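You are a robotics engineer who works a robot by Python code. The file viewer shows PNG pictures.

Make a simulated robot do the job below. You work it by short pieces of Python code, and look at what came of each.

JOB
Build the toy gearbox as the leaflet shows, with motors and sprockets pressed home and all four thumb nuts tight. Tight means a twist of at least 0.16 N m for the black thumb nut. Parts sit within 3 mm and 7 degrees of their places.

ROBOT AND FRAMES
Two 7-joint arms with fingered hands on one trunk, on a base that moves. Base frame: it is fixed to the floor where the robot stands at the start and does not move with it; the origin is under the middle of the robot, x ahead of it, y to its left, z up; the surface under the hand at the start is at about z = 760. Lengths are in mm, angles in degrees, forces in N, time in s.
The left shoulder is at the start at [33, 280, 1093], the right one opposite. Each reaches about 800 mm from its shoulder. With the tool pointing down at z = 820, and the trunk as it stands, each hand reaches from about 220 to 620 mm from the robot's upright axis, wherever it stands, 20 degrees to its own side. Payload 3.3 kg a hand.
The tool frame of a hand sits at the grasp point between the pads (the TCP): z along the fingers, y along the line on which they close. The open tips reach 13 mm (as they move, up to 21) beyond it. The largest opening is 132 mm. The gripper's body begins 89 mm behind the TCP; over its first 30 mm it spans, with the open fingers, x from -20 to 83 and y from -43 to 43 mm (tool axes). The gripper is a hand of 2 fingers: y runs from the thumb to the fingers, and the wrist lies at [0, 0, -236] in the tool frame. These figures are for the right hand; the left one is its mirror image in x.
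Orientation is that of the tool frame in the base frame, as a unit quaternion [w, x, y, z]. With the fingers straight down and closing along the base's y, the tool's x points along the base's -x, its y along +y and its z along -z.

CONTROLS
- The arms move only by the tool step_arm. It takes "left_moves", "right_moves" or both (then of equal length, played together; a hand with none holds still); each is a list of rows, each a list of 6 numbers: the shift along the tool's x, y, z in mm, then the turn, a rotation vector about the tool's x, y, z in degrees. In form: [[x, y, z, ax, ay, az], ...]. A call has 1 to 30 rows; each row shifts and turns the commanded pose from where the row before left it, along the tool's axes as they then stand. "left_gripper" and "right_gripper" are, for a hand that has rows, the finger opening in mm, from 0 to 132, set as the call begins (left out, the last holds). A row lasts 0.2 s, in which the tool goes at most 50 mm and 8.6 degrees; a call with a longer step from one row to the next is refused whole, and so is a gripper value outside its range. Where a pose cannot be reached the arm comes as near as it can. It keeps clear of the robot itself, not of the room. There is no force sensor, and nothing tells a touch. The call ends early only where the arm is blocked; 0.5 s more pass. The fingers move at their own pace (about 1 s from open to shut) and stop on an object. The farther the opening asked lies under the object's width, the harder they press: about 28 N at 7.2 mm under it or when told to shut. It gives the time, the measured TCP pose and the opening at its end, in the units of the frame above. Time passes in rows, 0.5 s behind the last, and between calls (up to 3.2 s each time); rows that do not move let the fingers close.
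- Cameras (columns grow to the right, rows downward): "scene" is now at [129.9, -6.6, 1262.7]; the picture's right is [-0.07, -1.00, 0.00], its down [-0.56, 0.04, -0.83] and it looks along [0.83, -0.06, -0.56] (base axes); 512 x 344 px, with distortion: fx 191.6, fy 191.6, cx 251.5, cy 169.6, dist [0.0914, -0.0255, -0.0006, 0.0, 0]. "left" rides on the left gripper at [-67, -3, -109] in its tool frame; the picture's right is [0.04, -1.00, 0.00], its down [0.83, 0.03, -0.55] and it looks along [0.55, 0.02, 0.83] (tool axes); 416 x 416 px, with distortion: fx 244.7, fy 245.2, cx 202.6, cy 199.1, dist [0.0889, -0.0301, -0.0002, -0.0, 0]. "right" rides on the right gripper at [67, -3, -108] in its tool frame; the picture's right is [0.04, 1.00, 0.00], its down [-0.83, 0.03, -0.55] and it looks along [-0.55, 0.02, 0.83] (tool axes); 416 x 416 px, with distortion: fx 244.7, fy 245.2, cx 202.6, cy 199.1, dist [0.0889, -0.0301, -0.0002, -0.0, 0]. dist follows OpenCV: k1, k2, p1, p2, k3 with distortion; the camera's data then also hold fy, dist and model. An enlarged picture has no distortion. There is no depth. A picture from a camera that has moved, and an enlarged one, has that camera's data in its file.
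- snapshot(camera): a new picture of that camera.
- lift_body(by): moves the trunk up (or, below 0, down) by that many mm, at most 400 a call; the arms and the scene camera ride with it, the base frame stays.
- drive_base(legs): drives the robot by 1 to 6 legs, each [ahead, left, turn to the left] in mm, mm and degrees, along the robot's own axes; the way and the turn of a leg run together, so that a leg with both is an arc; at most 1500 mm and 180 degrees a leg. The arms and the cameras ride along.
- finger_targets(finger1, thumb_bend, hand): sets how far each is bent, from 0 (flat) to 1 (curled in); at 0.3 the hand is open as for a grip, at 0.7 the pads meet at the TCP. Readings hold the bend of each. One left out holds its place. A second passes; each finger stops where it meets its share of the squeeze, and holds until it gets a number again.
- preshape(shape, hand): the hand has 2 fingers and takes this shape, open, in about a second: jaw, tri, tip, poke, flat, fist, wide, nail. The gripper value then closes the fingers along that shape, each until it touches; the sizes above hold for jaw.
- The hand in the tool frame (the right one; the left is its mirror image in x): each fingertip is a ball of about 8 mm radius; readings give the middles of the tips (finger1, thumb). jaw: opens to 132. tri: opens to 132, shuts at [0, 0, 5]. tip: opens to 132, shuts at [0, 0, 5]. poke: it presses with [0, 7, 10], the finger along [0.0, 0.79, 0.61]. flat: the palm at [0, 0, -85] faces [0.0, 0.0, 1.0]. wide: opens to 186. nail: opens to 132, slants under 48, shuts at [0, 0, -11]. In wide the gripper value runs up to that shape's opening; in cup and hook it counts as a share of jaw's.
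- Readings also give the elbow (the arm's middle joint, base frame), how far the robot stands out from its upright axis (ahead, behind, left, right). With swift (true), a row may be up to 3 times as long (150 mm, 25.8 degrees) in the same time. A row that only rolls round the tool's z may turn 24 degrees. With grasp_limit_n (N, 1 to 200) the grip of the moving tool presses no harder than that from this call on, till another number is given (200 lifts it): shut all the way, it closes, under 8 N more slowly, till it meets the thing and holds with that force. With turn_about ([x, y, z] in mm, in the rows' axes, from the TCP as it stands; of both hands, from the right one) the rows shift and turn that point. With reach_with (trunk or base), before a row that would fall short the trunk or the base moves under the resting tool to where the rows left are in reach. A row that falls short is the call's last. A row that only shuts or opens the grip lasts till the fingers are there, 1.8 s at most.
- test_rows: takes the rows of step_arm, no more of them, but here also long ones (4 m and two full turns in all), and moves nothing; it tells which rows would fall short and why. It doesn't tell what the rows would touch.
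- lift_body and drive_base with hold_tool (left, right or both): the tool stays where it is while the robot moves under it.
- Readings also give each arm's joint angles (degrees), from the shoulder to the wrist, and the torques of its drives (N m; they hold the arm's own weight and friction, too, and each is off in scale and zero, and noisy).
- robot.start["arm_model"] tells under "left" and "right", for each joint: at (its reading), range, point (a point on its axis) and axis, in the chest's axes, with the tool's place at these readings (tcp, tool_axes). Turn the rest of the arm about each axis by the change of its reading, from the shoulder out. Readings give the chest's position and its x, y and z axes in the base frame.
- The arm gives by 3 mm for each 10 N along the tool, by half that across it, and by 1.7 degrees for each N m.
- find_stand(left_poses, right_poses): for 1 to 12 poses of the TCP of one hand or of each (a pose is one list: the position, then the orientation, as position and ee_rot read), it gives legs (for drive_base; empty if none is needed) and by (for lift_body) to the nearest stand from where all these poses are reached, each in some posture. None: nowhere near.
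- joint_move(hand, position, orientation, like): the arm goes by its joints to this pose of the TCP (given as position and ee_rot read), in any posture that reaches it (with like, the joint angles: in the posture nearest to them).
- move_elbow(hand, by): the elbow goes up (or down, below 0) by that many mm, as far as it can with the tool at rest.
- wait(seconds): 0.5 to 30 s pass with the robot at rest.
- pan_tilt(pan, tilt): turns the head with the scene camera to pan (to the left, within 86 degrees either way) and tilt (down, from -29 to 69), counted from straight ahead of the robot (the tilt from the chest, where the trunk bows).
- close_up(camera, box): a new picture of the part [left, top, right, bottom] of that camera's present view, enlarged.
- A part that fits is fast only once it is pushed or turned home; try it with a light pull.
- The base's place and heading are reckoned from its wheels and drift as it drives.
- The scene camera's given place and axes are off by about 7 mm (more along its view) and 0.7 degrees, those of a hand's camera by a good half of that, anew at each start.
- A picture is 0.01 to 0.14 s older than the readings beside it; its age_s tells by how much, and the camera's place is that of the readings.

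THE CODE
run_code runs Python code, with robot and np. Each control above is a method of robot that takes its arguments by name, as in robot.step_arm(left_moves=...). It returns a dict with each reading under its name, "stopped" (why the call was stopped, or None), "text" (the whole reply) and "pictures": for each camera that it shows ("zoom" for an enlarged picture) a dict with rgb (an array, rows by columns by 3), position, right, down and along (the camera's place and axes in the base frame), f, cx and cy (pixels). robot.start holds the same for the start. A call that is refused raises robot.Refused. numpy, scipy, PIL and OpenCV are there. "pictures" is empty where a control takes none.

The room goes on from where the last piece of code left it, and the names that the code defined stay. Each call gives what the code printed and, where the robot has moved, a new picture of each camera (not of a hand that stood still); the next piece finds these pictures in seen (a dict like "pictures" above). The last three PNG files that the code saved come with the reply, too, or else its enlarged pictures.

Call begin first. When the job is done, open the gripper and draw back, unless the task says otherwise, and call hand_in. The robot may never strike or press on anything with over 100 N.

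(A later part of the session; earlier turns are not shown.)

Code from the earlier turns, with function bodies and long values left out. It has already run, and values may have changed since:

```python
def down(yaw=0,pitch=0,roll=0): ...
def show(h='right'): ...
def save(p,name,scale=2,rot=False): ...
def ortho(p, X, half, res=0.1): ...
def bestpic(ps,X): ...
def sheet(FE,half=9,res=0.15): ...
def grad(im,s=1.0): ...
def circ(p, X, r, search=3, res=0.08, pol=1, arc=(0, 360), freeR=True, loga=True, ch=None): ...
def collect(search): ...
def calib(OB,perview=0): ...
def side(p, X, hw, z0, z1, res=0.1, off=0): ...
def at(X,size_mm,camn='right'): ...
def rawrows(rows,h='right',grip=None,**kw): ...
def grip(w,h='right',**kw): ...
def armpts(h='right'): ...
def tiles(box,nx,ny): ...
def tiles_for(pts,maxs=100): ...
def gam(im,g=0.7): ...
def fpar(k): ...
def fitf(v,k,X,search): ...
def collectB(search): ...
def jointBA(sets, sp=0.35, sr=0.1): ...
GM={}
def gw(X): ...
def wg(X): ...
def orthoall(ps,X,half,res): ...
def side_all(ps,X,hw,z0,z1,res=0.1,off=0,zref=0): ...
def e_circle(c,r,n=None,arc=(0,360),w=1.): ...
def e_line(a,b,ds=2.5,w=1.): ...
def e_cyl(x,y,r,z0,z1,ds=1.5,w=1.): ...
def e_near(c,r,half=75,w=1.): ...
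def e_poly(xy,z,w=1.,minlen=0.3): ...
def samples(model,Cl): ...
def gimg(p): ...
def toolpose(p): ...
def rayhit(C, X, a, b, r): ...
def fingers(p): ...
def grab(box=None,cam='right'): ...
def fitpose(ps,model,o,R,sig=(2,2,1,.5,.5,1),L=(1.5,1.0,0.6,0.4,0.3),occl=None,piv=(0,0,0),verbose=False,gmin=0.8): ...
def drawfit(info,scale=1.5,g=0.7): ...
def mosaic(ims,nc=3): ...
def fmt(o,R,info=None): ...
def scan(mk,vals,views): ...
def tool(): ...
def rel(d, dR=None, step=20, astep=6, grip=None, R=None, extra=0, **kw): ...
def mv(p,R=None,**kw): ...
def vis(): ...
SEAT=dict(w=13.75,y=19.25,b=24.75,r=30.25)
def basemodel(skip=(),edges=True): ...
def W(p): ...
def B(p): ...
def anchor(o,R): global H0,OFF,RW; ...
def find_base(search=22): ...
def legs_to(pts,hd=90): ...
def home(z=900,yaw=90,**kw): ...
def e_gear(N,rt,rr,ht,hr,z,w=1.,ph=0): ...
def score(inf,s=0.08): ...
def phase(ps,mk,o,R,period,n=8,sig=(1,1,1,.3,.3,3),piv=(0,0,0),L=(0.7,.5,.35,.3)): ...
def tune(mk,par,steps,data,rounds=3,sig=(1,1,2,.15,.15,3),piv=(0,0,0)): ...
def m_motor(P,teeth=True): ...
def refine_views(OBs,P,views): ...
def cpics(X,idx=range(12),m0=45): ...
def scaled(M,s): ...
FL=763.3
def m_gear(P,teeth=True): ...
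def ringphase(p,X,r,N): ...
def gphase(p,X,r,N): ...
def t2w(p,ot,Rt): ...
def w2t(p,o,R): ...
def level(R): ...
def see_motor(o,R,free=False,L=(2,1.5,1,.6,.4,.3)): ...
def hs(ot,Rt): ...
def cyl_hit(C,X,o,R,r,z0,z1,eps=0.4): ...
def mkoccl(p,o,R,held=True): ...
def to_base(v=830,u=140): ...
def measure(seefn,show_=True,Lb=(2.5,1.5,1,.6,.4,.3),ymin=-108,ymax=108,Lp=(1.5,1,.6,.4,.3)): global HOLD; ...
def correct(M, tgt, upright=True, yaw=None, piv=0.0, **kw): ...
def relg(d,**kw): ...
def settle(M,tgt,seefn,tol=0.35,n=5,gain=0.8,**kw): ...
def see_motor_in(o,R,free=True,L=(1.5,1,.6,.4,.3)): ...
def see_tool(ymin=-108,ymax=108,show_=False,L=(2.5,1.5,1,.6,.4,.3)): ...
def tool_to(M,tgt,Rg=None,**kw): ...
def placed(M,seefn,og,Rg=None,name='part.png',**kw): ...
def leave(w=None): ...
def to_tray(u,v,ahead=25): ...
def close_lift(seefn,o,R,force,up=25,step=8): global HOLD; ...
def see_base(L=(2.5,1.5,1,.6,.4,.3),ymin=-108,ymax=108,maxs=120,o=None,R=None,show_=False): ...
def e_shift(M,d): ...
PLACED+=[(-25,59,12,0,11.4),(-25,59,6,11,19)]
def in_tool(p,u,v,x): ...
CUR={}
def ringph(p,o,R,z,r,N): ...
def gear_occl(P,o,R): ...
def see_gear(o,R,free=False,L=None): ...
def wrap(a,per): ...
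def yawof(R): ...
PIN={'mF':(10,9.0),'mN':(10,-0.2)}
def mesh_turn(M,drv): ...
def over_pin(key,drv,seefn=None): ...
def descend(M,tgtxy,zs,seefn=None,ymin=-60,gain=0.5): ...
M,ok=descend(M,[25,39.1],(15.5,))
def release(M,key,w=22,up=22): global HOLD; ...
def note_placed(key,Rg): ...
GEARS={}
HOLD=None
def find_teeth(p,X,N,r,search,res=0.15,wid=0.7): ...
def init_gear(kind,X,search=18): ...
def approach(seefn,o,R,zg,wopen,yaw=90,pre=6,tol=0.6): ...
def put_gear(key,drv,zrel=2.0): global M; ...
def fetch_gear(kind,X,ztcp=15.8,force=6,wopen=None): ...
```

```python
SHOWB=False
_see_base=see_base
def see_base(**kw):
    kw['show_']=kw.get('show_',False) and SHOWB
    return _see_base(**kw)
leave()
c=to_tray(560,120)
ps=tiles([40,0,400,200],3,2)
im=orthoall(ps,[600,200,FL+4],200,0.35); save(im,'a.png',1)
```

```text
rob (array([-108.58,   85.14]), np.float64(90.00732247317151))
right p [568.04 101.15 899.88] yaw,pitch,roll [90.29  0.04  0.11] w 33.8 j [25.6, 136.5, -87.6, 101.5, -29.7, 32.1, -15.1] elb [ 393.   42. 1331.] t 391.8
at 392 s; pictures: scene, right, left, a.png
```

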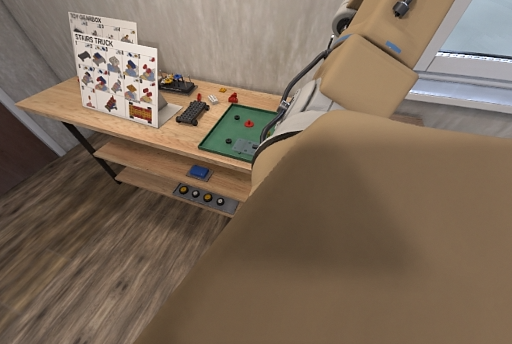

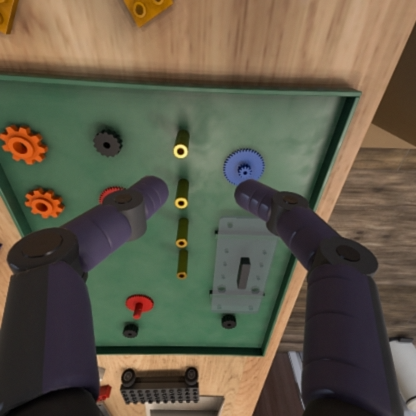

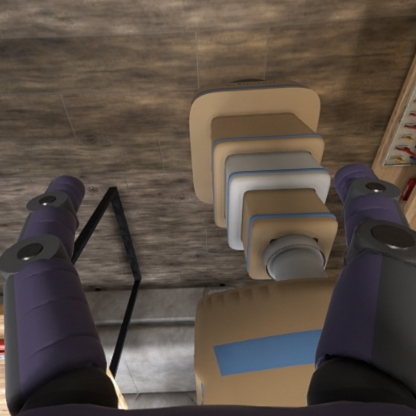

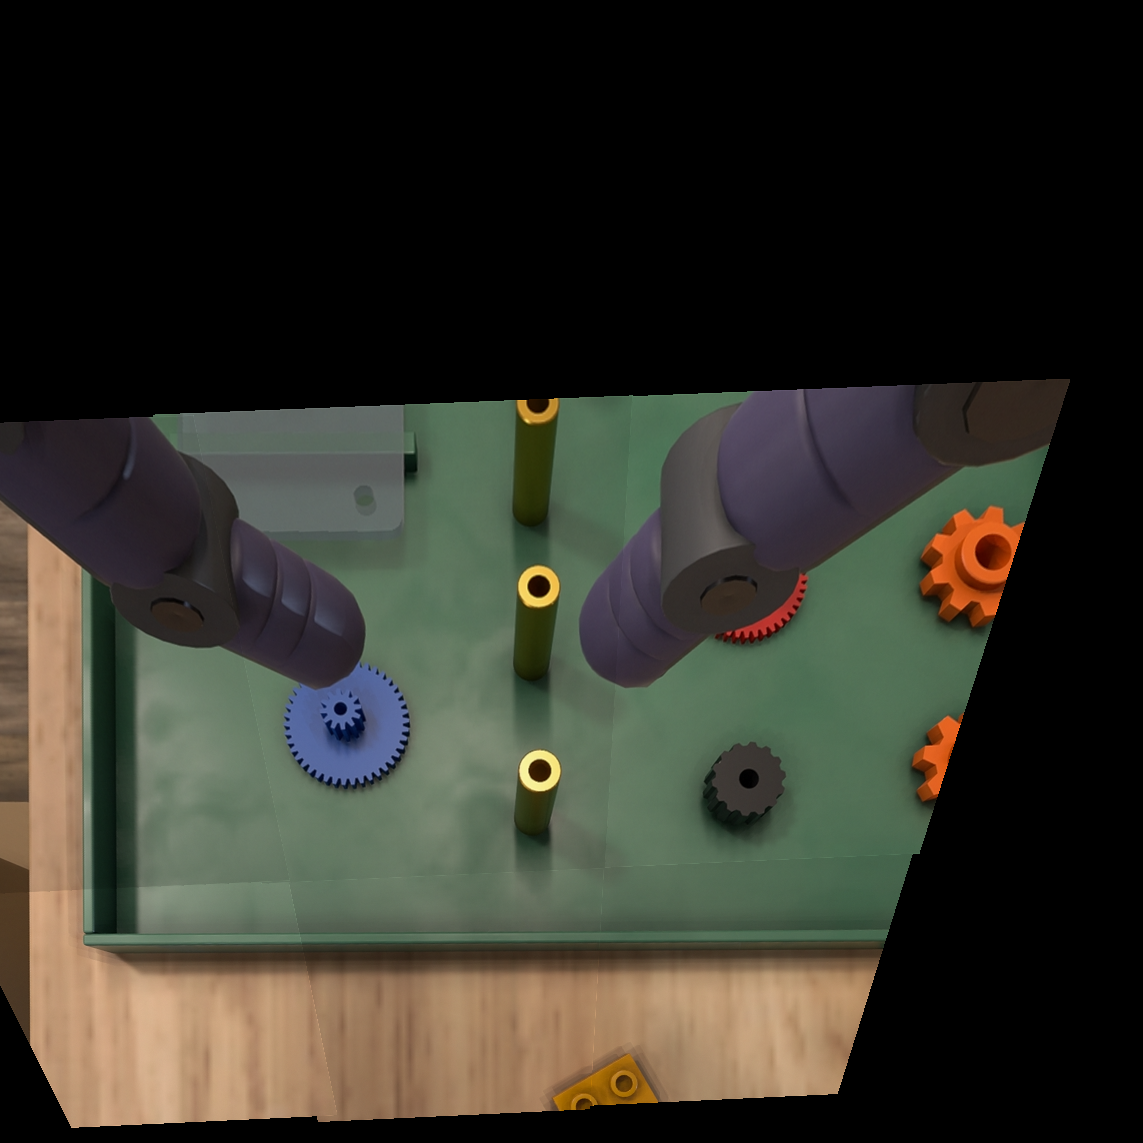

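```python
fetch_gear('b',(522,146))
def put_gear2(key,drv,zrel): return put_gear(key,drv,zrel)
M2=put_gear('bN','yN',4.5)
```

```text
rob (array([-153.05,  118.39]), np.float64(90.30732247317151))
right p [524.59 137.83 898.98] yaw,pitch,roll [90.44  0.19  0.17] w 33.8 j [25.6, 136.4, -87.6, 101.4, -29.7, 32.2, -15.1] elb [ 350.   80. 1328.] t 393.4
found [520.05 149.45 767.3 ] 0.438 0.021
o [520.28 149.24 764.13] yaw 1.67 tilt(x,y) 0.02 -0.02 n 254/270 rms 0.047 sd [0.03 0.11 0.22 0.11 0.11 0.09] 0.8118310477950468
  err [-0.31  0.48 -3.21] 263/270
  err [-0.26 -0.34  0.69] 259/270
  err [-0.61  0.14 -1.01] 260/270
  err [ 0.49 -0.24  0.05] 260/270
  w 22.5 [[0.1, 23.7, 6.7], [0.0, -17.2, 5.2]]
  in tool [ 0.55  1.75 16.83] lean(x,y) -0.09 -0.23 207/217
  in tool [ 0.49  0.25 16.6 ] lean(x,y) 0.18 0.21 200/214 24.4
rob (array([143.77, 840.8 ]), np.float64(90.10732247317151))
o [818.48 900.44 787.95] yaw 5.19 tilt(x,y) 0.06 0.01 n 441/623 rms 0.069 sd [0.03 0.04 0.1  0.03 0.05 0.02]
anchor shift [-2.02  6.74 -1.15] 0.41
(array([145.39, 838.88]), np.float64(89.69777216341419))
right p [821.87 843.39 899.83] yaw,pitch,roll [89.78  0.11 -0.04] w 24.4 j [25.6, 136.9, -88.0, 101.9, -29.4, 31.9, -15.0] elb [ 648.  789. 1332.] t 407.4
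part [-23.83 -12.19  68.48] lean [-0.38 -0.02] yaw 2.6 | tcp [-23.7  -11.67  85.3 ] | hold [ 0.46  0.2  16.83] | fit 411/583 183/214 db [-0.91 -0.2  -0.76] w 24.4
part [-25.57 -11.9   54.84] lean [0.25 0.15] yaw 3.1 | tcp [-25.25 -11.26  71.61] | hold [ 0.51  0.2  16.77] | fit 572/755 180/214 db [-0.68  0.46  1.02] w 24.4
part [-25.01 -11.93  49.36] lean [-0.31 -0.05] yaw 3.5 | tcp [-24.86 -11.39  66.24] | hold [ 0.44  0.18 16.89] | fit 565/757 183/214 db [ 0.32 -0.65 -0.49] w 24.4
part [-25.66 -12.55  47.55] lean [-0.27 -0.04] yaw 3.6 | tcp [-25.5  -11.99  64.36] | hold [ 0.48  0.19 16.81] | fit 583/784 185/214 db [ 0.12 -0.15 -0.84] w 24.4
part [-25.48 -11.97  47.71] lean [-0.26 -0.13] yaw 3.6 | tcp [-25.33 -11.48  64.63] | hold [ 0.41  0.19 16.92] | fit 575/778 185/214 db [ 0.   -0.13 -0.72] w 24.4
mesh err -0.13999164551607368
part [-25.19 -11.43  42.94] lean [-0.19 -0.07] yaw 3.6 | tcp [-25.07 -10.86  59.72] | hold [ 0.49  0.15 16.78] | fit 570/771 181/215 db [-0.39  0.3   1.51] w 24.4
part [-25.1  -11.32  37.3 ] lean [ 0.06 -0.34] yaw 3.6 | tcp [-25.02 -10.82  54.13] | hold [ 0.5   0.04 16.83] | fit 565/783 186/216 db [-1.03  0.61  0.63] w 24.2
part [-25.04 -11.31  33.8 ] lean [-0.07 -0.25] yaw 3.6 | tcp [-24.92 -10.81  50.62] | hold [ 0.5   0.09 16.82] | fit 608/815 196/215 db [-0.35 -1.36  0.76] w 24.6
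part [-25.23 -11.44  29.31] lean [-0.19 -0.56] yaw 3.5 | tcp [-25.13 -11.03  46.16] | hold [ 0.45  0.07 16.85] | fit 611/836 184/215 db [-0.47 -0.65  0.62] w 24.6
Traceback (most recent call last):
  File "code70", line 7, in release
    M2=see_tool(-60); og,Rg=placed(M2,see_gear,[GM[key][0],GM[key][1],SEAT[key[0]]],level(M['Rg']),free=True)
  File "code53", line 3, in see_tool
    c,ob,Rb,ib=see_base(ymin=ymin,ymax=ymax,show_=show_,L=L); tp,tR=toolpose(c)
               ~~~~~~~~^^^^^^^^^^^^^^^^^^^^^^^^^^^^^^^^^^^^^
  File "code79", line 6, in see_base
    return _see_base(**kw)
  File "code59", line 19, in see_base
    assert q>=QMIN['base'],('poor base fit',q)
           ^^^^^^^^^^^^^^^
AssertionError: ('poor base fit', 0.5321888412017167)
at 415 s; pictures: scene, right, left, pick.png, part.png, base.png
```

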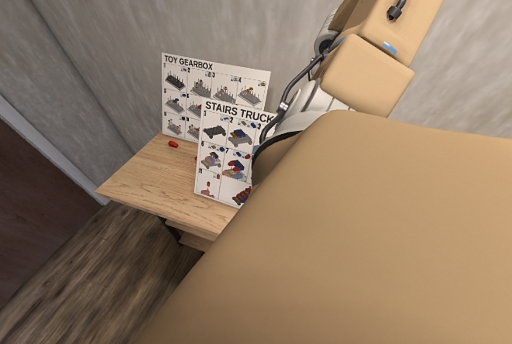

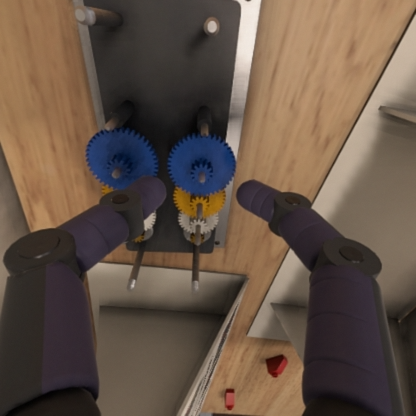

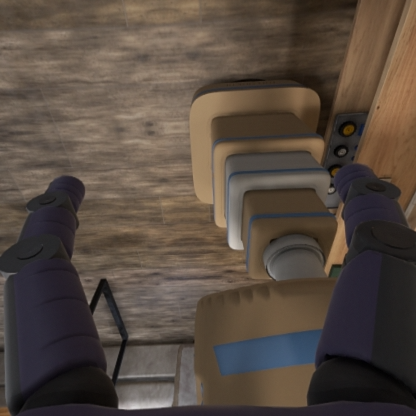

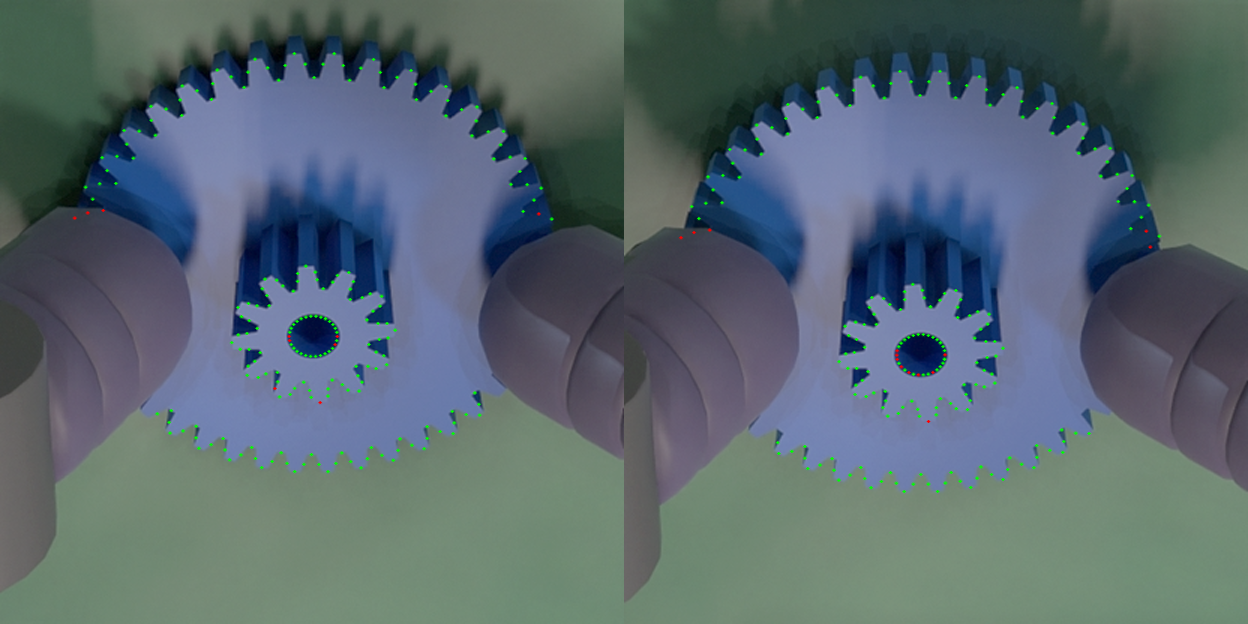

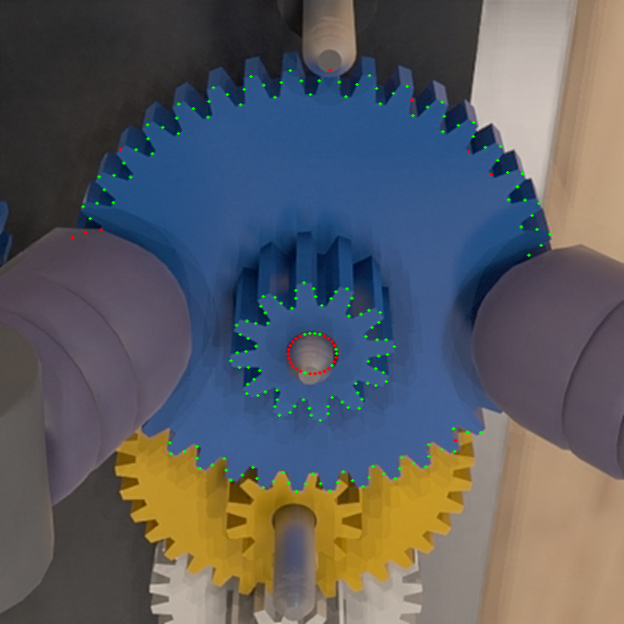

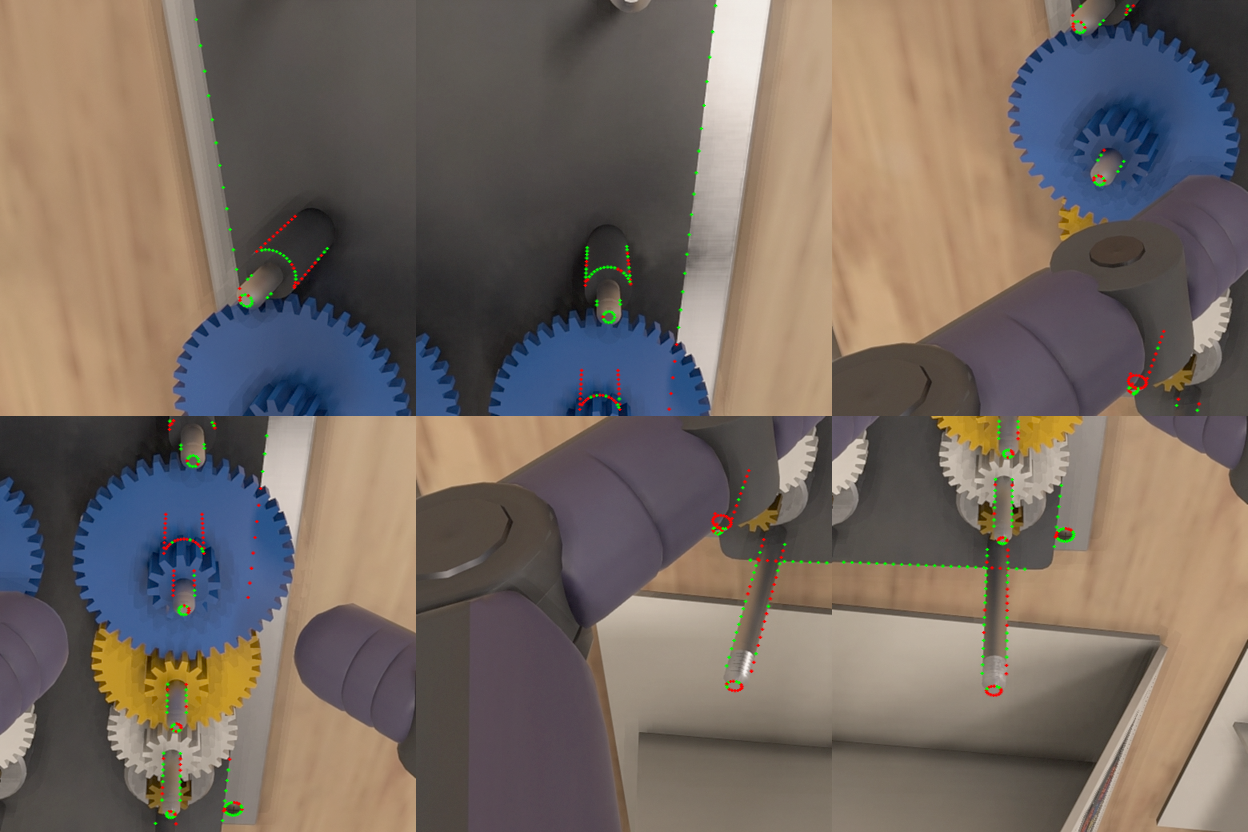

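```python
def fingers(p):
    tp,tR=toolpose(p); out=[]
    for t in p.get('tips',[]):
        t=np.array(t); s=np.sign(t[1]); k1=t+[0,s*13,-20]; k2=np.array([0,s*(abs(t[1])*0.6+34),-49.]); k3=np.array([0,s*35,-100.])
        w=lambda a:tp+tR@a; ex=np.array([1.,0,0])
        out+=[(w(t),w(k1),9.5),(w(k1-7*ex),w(k1+7*ex),9.5),(w(k1),w(k2),12.5),(w(k2-8*ex),w(k2+8*ex),12),(w(k2),w(k3),15)]
    return out
def add_occl(key):
    P=CUR['P']; x,y=GM[key][:2]; s=SEAT[key[0]]
    PLACED.append((x,y,P['N']/2+1.2,s,s+4)); PLACED.append((x,y,6 if P.get('red') else 7,s+4,s+P['zt']))
def note_placed(key,Rg):
    P=CUR['P']; PIN[key]=(12,yawof(Rg)+P['ph']); GEARS[key]=(dict(P),Rg)
def release(M,key,w=22,up=22):
    global HOLD
    grip(w); HOLD=None; relg([0,0,up],step=8); add_occl(key)
    M2=see_tool(); og,Rg=placed(M2,see_gear,[GM[key][0],GM[key][1],SEAT[key[0]]],level(M['Rg']),free=True)
    return M2,og,Rg
add_occl('bN')
M2=see_tool(); og,Rg=placed(M2,see_gear,[-25,-12,24.75],level(M['Rg']),free=True); note_placed('bN',Rg)
```

```text
placed [-24.99 -11.68  24.73] lean [-0.15 -0.26] yaw 3.7 fit 225/270 | tcp [-24.91 -11.89  66.8 ] base 617/849
at 415 s; pictures: part.png
```

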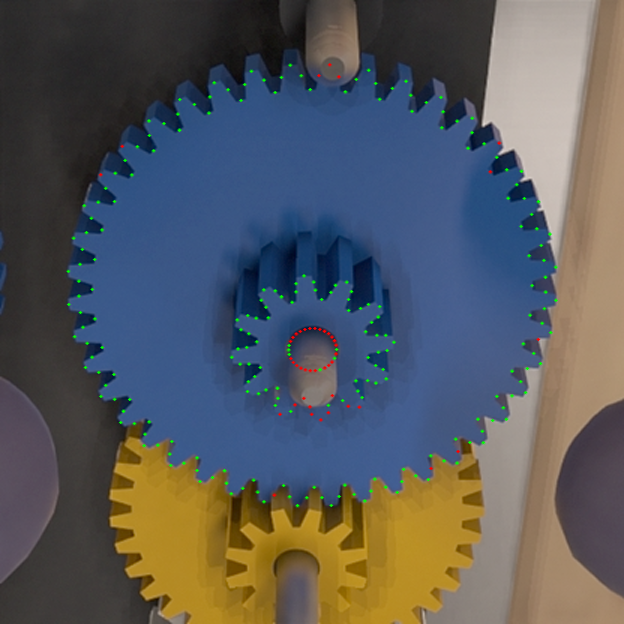

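```python
leave()
fetch_gear('r',(653,393),ztcp=22.5,force=10,wopen=26)
```

```text
rob (array([-15.06, 372.76]), np.float64(90.19777216341419))
right p [656.43 389.02 897.73] yaw,pitch,roll [90.54 -0.19 -0.17] w 37.4 j [25.1, 136.1, -87.1, 102.2, -29.5, 30.9, -14.5] elb [ 486.  331. 1330.] t 421.0
found [654.65 397.95 767.3 ] 0.403 0.015
o [653.16 396.9  765.26] yaw 2.95 tilt(x,y) -0.01 -0.00 n 248/260 rms 0.043 sd [0.04 0.11 0.23 0.1  0.1  0.09] 0.808251533985891
  err [ 0.93  2.5  -4.33] 190/212
  err [ 0.25 -0.3  -0.06] 188/211
  w 10.8 [[-0.3, 12.3, 4.3], [0.3, -10.8, 4.4]]
  in tool [ 0.19  0.86 21.95] lean(x,y) -0.35 -0.21 150/168
  in tool [ 0.16  0.8  21.8 ] lean(x,y) -0.38 0.44 150/168 10.9
at 427 s; pictures: scene, right, left, pick.png
```

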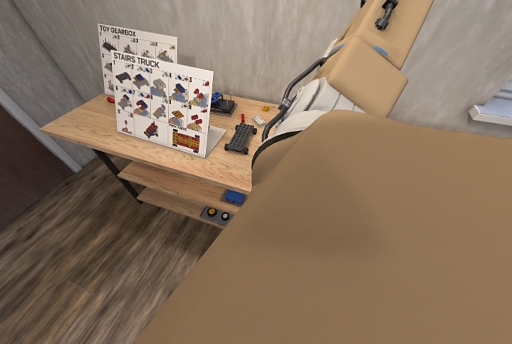

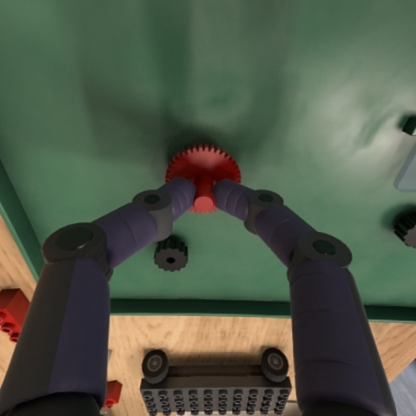

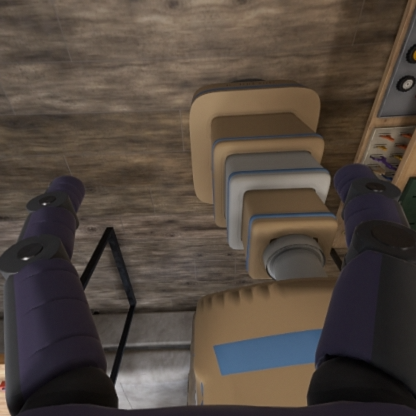

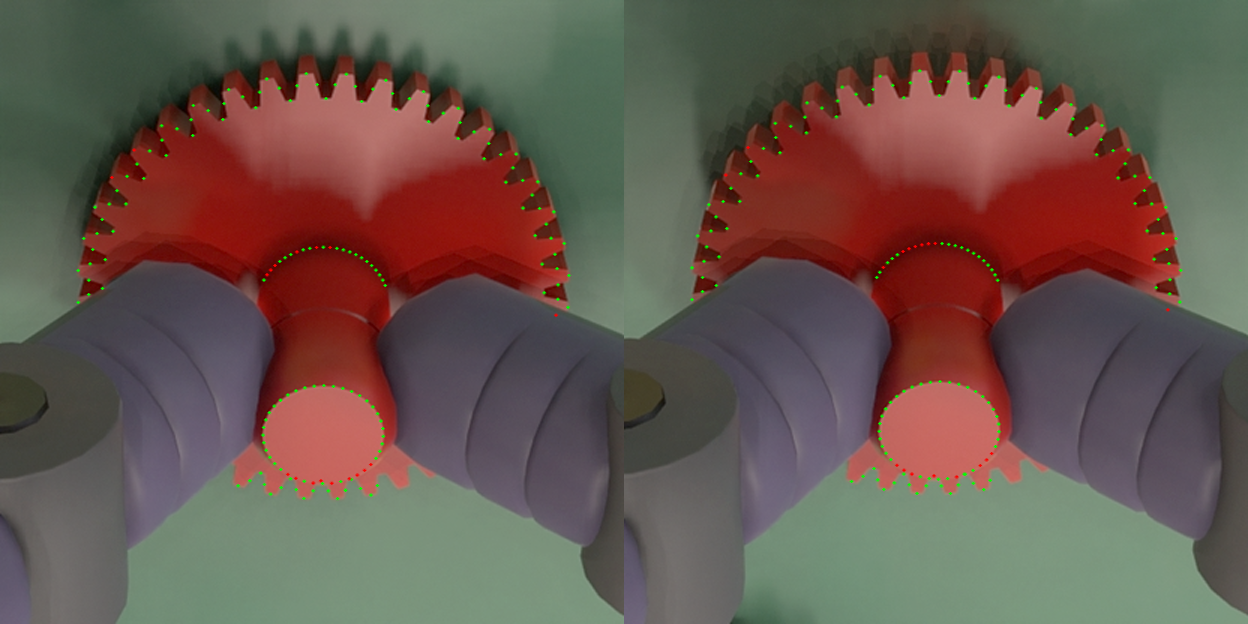

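```python
M2=put_gear('rF','bF',2)
```

```text
rob (array([137.26, 828.54]), np.float64(89.59777216341419))
o [816.45 899.21 788.82] yaw 5.07 tilt(x,y) -0.00 0.05 n 363/518 rms 0.074 sd [0.04 0.05 0.12 0.04 0.06 0.02]
anchor shift [-4.05  5.51 -0.28] 0.29
(array([140.95, 826.52]), np.float64(89.30351547008047))
right p [819.72 833.4  898.71] yaw,pitch,roll [89.37  0.32 -0.13] w 10.9 j [25.1, 136.0, -87.7, 101.0, -28.9, 31.9, -14.5] elb [ 644.  778. 1329.] t 432.8
part [ 23.17 -36.15  66.98] lean [-4.52  0.57] yaw 1.3 | tcp [ 23.38 -36.08  88.75] | hold [ 0.11  0.29 21.76] | fit 392/521 140/170 db [1.02 1.12 0.19] w 10.9
part [ 25.94 -39.57  53.89] lean [0.21 0.18] yaw -1.2 | tcp [ 27.99 -39.73  75.57] | hold [ 0.08  0.28 21.77] | fit 410/559 147/170 db [-0.59  1.94  0.69] w 10.9
part [ 25.07 -40.04  47.03] lean [1.69 0.03] yaw -1.3 | tcp [ 27.33 -40.18  68.96] | hold [ 0.13  0.65 22.03] | fit 622/806 151/168 db [-0.75  0.31  1.25] w 9.4
part [ 25.2  -39.04  43.96] lean [1.93 0.03] yaw -1.2 | tcp [ 27.58 -39.25  66.05] | hold [ 0.08  0.77 22.21] | fit 561/682 147/167 db [0.88 1.27 1.49] w 9.3
part [ 24.86 -38.91  45.71] lean [1.79 0.03] yaw -1.3 | tcp [ 27.19 -39.12  67.84] | hold [ 0.08  0.74 22.24] | fit 591/745 147/168 db [0.19 1.33 1.26] w 9.3
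mesh err 0.038706679472867656
part [ 25.13 -38.28  41.83] lean [1.86 0.15] yaw -1.3 | tcp [ 27.49 -38.39  63.84] | hold [ 0.17  0.75 22.12] | fit 574/738 147/166 db [-0.03  0.5   2.14] w 9.3
part [ 25.07 -38.78  38.12] lean [3.12 0.88] yaw -1.3 | tcp [ 27.89 -38.72  60.21] | hold [ 0.37  1.19 22.23] | fit 560/688 151/164 db [0.11 0.3  1.62] w 9.4
part [ 24.78 -39.16  31.88] lean [3.   2.08] yaw -1.2 | tcp [ 27.69 -38.57  53.77] | hold [ 0.89  1.25 22.03] | fit 539/666 146/166 db [-0.02  1.34  0.88] w 9.3
HALT
at 439 s; pictures: scene, right, left, part.png
```

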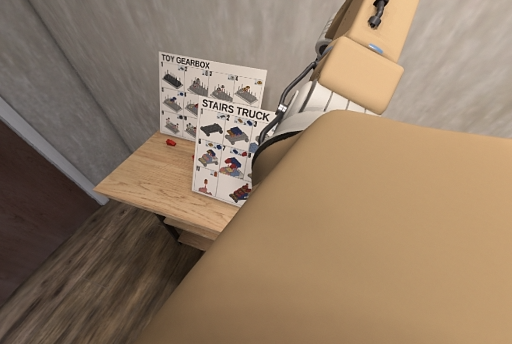

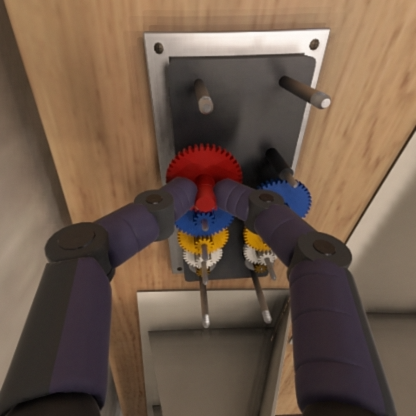

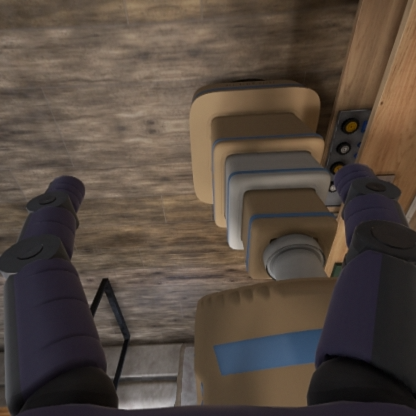

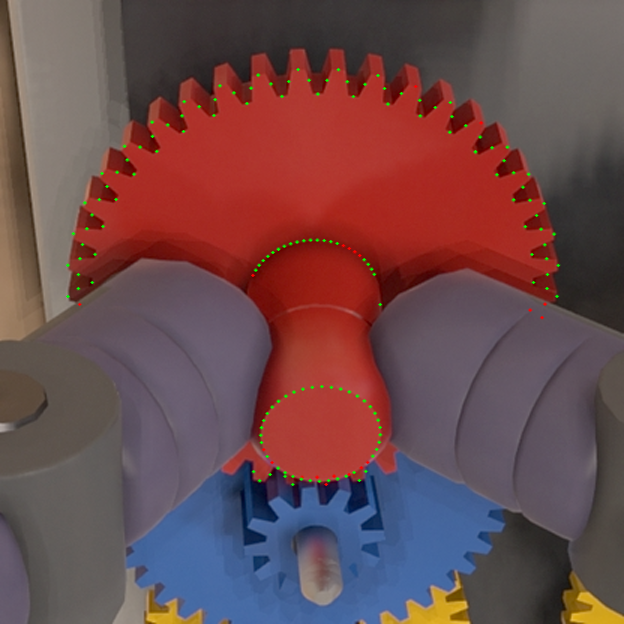

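```python
M2,og,Rg=release(M,'rF',w=22); note_placed('rF',Rg)
```

```text
placed [ 24.6  -38.73  30.23] lean [0.03 0.03] yaw -4.8 fit 235/255 | tcp [ 27.67 -39.5   77.17] base 431/600
at 441 s; pictures: scene, right, part.png
```

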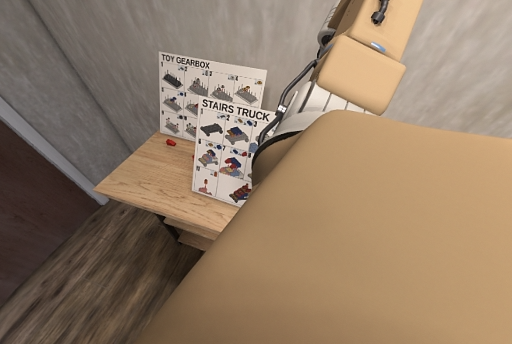

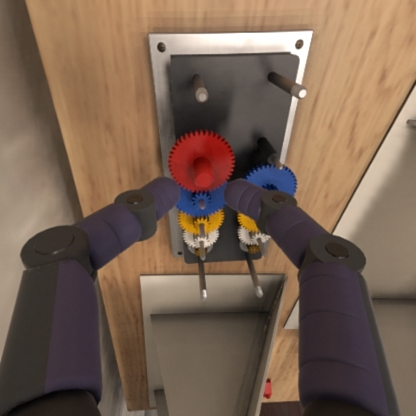

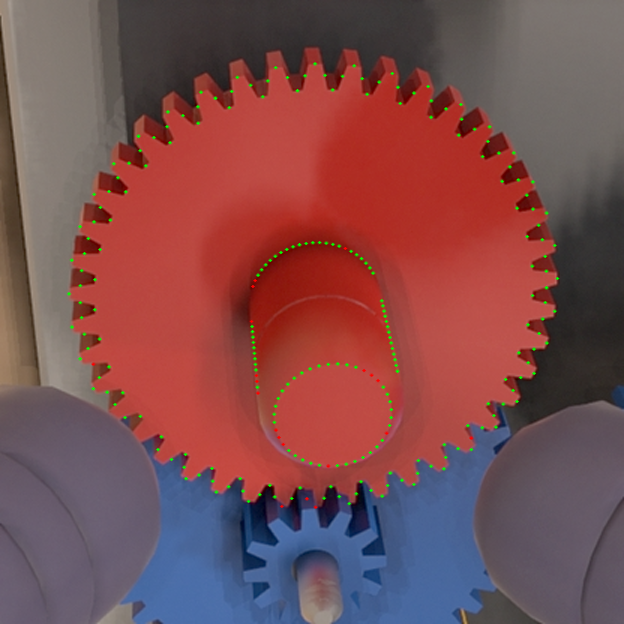

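```python
leave()
fetch_gear('r',(660,202),ztcp=22.5,force=12,wopen=26)
M2=put_gear('rN','bN',2.5)
```

```text
rob (array([-16.37, 165.51]), np.float64(89.70351547008048))
right p [660.62 175.89 898.51] yaw,pitch,roll [89.99  0.45  0.19] w 23.2 j [25.8, 136.3, -88.3, 101.3, -29.0, 32.1, -15.1] elb [ 485.  118. 1332.] t 447.2
found [661.2  203.65 767.3 ] 0.434 0.017
o [660.92 202.43 765.77] yaw -3.08 tilt(x,y) -0.04 0.00 n 246/260 rms 0.045 sd [0.04 0.11 0.23 0.1  0.1  0.1 ] 0.79714043414273
  err [ 2.56  1.74 -4.21] 195/216
  err [-0.52 -1.04  0.69] 195/213
  err [-0.83 -0.51  0.21] 194/213
  err [ 0.2  -0.62 -0.37] 195/213
  w 8.8 [[-0.5, 11.9, 5.3], [0.8, -10.8, 3.8]]
  in tool [ 0.24  0.38 21.75] lean(x,y) -0.18 2.08 149/169
  in tool [ 0.18  0.46 21.89] lean(x,y) -0.25 1.87 145/169 8.7
rob (array([134.48, 828.14]), np.float64(91.00351547008047))
o [819.44 896.27 790.84] yaw 4.98 tilt(x,y) -0.05 -0.00 n 374/497 rms 0.071 sd [0.03 0.04 0.1  0.04 0.05 0.02]
anchor shift [-1.06  2.57  1.74] 0.2
(array([135.3 , 827.95]), np.float64(90.80384105899833))
right p [811.09 852.43 899.07] yaw,pitch,roll [90.52 -0.13  0.3 ] w 8.6 j [25.5, 136.5, -87.8, 101.8, -29.5, 31.9, -14.9] elb [ 639.  787. 1328.] t 461.6
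part [-24.44 -39.61  64.96] lean [-1.11  0.46] yaw -1.4 | tcp [-24.03 -39.4   87.2 ] | hold [ 0.23  0.45 22.24] | fit 308/434 153/176 db [-0.26  0.92 -1.01] w 8.6
part [-25.63 -38.93  53.78] lean [ 0.08 -0.05] yaw -2.3 | tcp [-24.77 -38.88  75.98] | hold [ 0.24  0.44 22.21] | fit 487/649 150/176 db [ 0.3   0.87 -0.97] w 8.6
part [-25.45 -39.08  47.24] lean [0.15 0.08] yaw -2.8 | tcp [-24.56 -39.    69.42] | hold [ 0.24  0.44 22.19] | fit 498/631 151/176 db [ 0.12  0.02 -0.62] w 8.6
part [-25.42 -38.55  46.62] lean [ 0.11 -0.  ] yaw -2.8 | tcp [-24.55 -38.48  68.8 ] | hold [ 0.24  0.44 22.19] | fit 495/607 154/176 db [-0.34  0.41 -1.19] w 8.6
part [-24.9  -38.89  44.88] lean [ 0.12 -0.03] yaw -2.8 | tcp [-24.02 -38.78  66.97] | hold [ 0.28  0.44 22.1 ] | fit 533/689 152/176 db [ 1.38 -0.46 -0.37] w 8.6
mesh err 0.16594219744800487
part [-24.68 -38.67  41.17] lean [ 0.32 -0.04] yaw -2.7 | tcp [-23.71 -38.64  63.39] | hold [ 0.21  0.52 22.23] | fit 479/623 148/176 db [-0.07  0.44 -0.82] w 8.6
part [-24.7  -38.92  39.38] lean [ 1.19 -0.51] yaw -2.7 | tcp [-23.43 -39.01  61.51] | hold [ 0.11  0.83 22.15] | fit 524/669 154/175 db [ 0.59  1.62 -0.37] w 8.7
part [-24.8  -38.9   33.01] lean [ 1.07 -0.49] yaw -2.6 | tcp [-23.38 -38.95  54.98] | hold [ 0.13  0.98 22.  ] | fit 572/736 157/179 db [ 1.73  0.81 -0.22] w 8.9
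placed [-25.07 -38.82  30.29] lean [0.03 0.02] yaw -1.8 fit 234/259 | tcp [-23.81 -37.94  76.77] base 494/635
at 469 s; pictures: scene, right, left, pick.png, part.png
```

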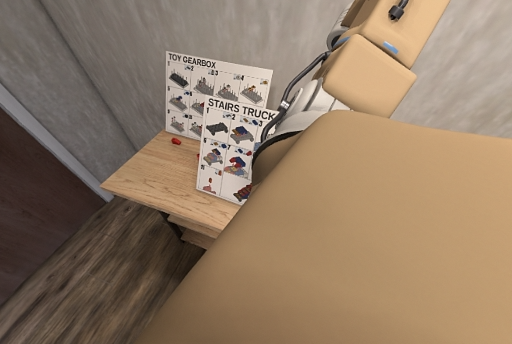

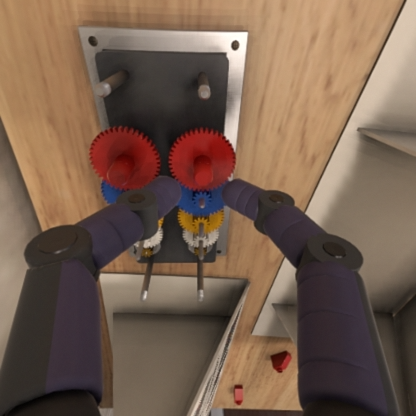

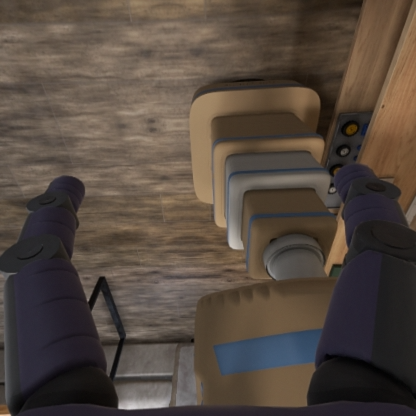

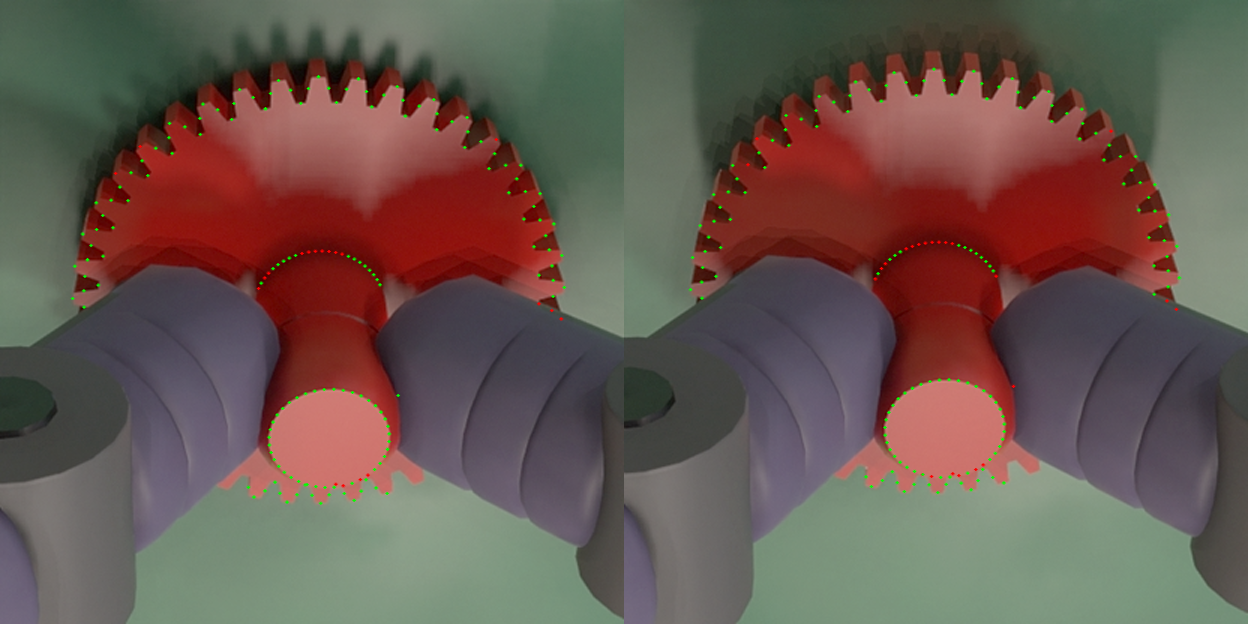

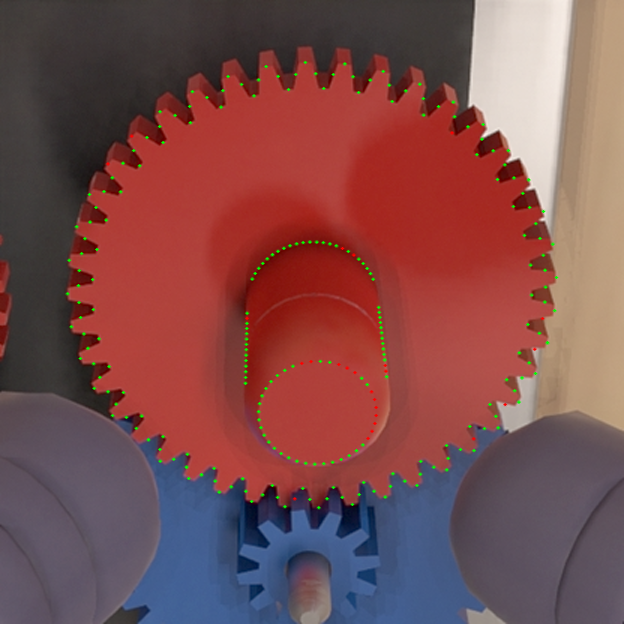

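```python
leave()
c=to_tray(590,200); grip(130)
BX2=[[u,v,z] for u in (455,690) for v in (100,420) for z in (765,)]+[[590,100,805],[590,300,805]]
TV=[]
for p,R in (([590,215,900],down(90,-10)),([540,290,890],down(80,-20)),([640,240,890],down(115,-10)),([560,130,880],down(90,5)),([660,170,880],down(75,-5))):
    mv(p,R,step=15,astep=3.5); show()
    c=grab(); TV.append([c]+tiles([10,0,410,300],4,3))
save(np.vstack([np.hstack([v[0]['rgb'] for v in TV[0:3]]),np.hstack([v[0]['rgb'] for v in TV[3:5]]+[TV[0][0]['rgb']*0])]),'a.png',1.2)
save(orthoall(TV[1][1:],[520,290,FL+9],130,0.22),'b.png',1)
```

```text
rob (array([-86.11, 187.81]), np.float64(89.90384105899832))
right p [584.77 203.   900.57] yaw,pitch,roll [90.41  0.28 -0.24] w 20.2 j [25.5, 137.1, -87.3, 102.7, -29.4, 31.3, -14.5] elb [ 412.  143. 1331.] t 475.3
right p [591.27 214.09 897.47] yaw,pitch,roll [ 89.88 -10.17   0.25] w 130.1 j [12.9, 132.2, -75.1, 99.6, -37.6, 31.7, -10.1] elb [ 425.  191. 1327.] t 478.3
right p [538.13 289.23 891.97] yaw,pitch,roll [ 80.15 -19.63  -0.38] w 130.1 j [-5.3, 127.8, -45.2, 101.4, -53.1, 33.5, 11.7] elb [ 433.  258. 1312.] t 480.2
right p [639.64 240.41 889.07] yaw,pitch,roll [115.1   -9.71   0.27] w 130.1 j [4.4, 127.3, -71.6, 89.3, -31.8, 33.2, -33.0] elb [ 443.  223. 1309.] t 482.9
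right p [560.54 131.81 880.57] yaw,pitch,roll [90.09  5.09  0.05] w 130.1 j [36.0, 142.4, -107.3, 105.5, -20.1, 29.7, -24.8] elb [ 391.   92. 1324.] t 485.4
right p [660.11 169.09 880.27] yaw,pitch,roll [74.95 -4.86 -0.05] w 130.1 j [21.2, 122.4, -90.4, 75.0, -33.1, 43.4, -8.9] elb [ 455.  175. 1277.] t 487.4
at 487 s; pictures: scene, right, left, a.png, b.png
```

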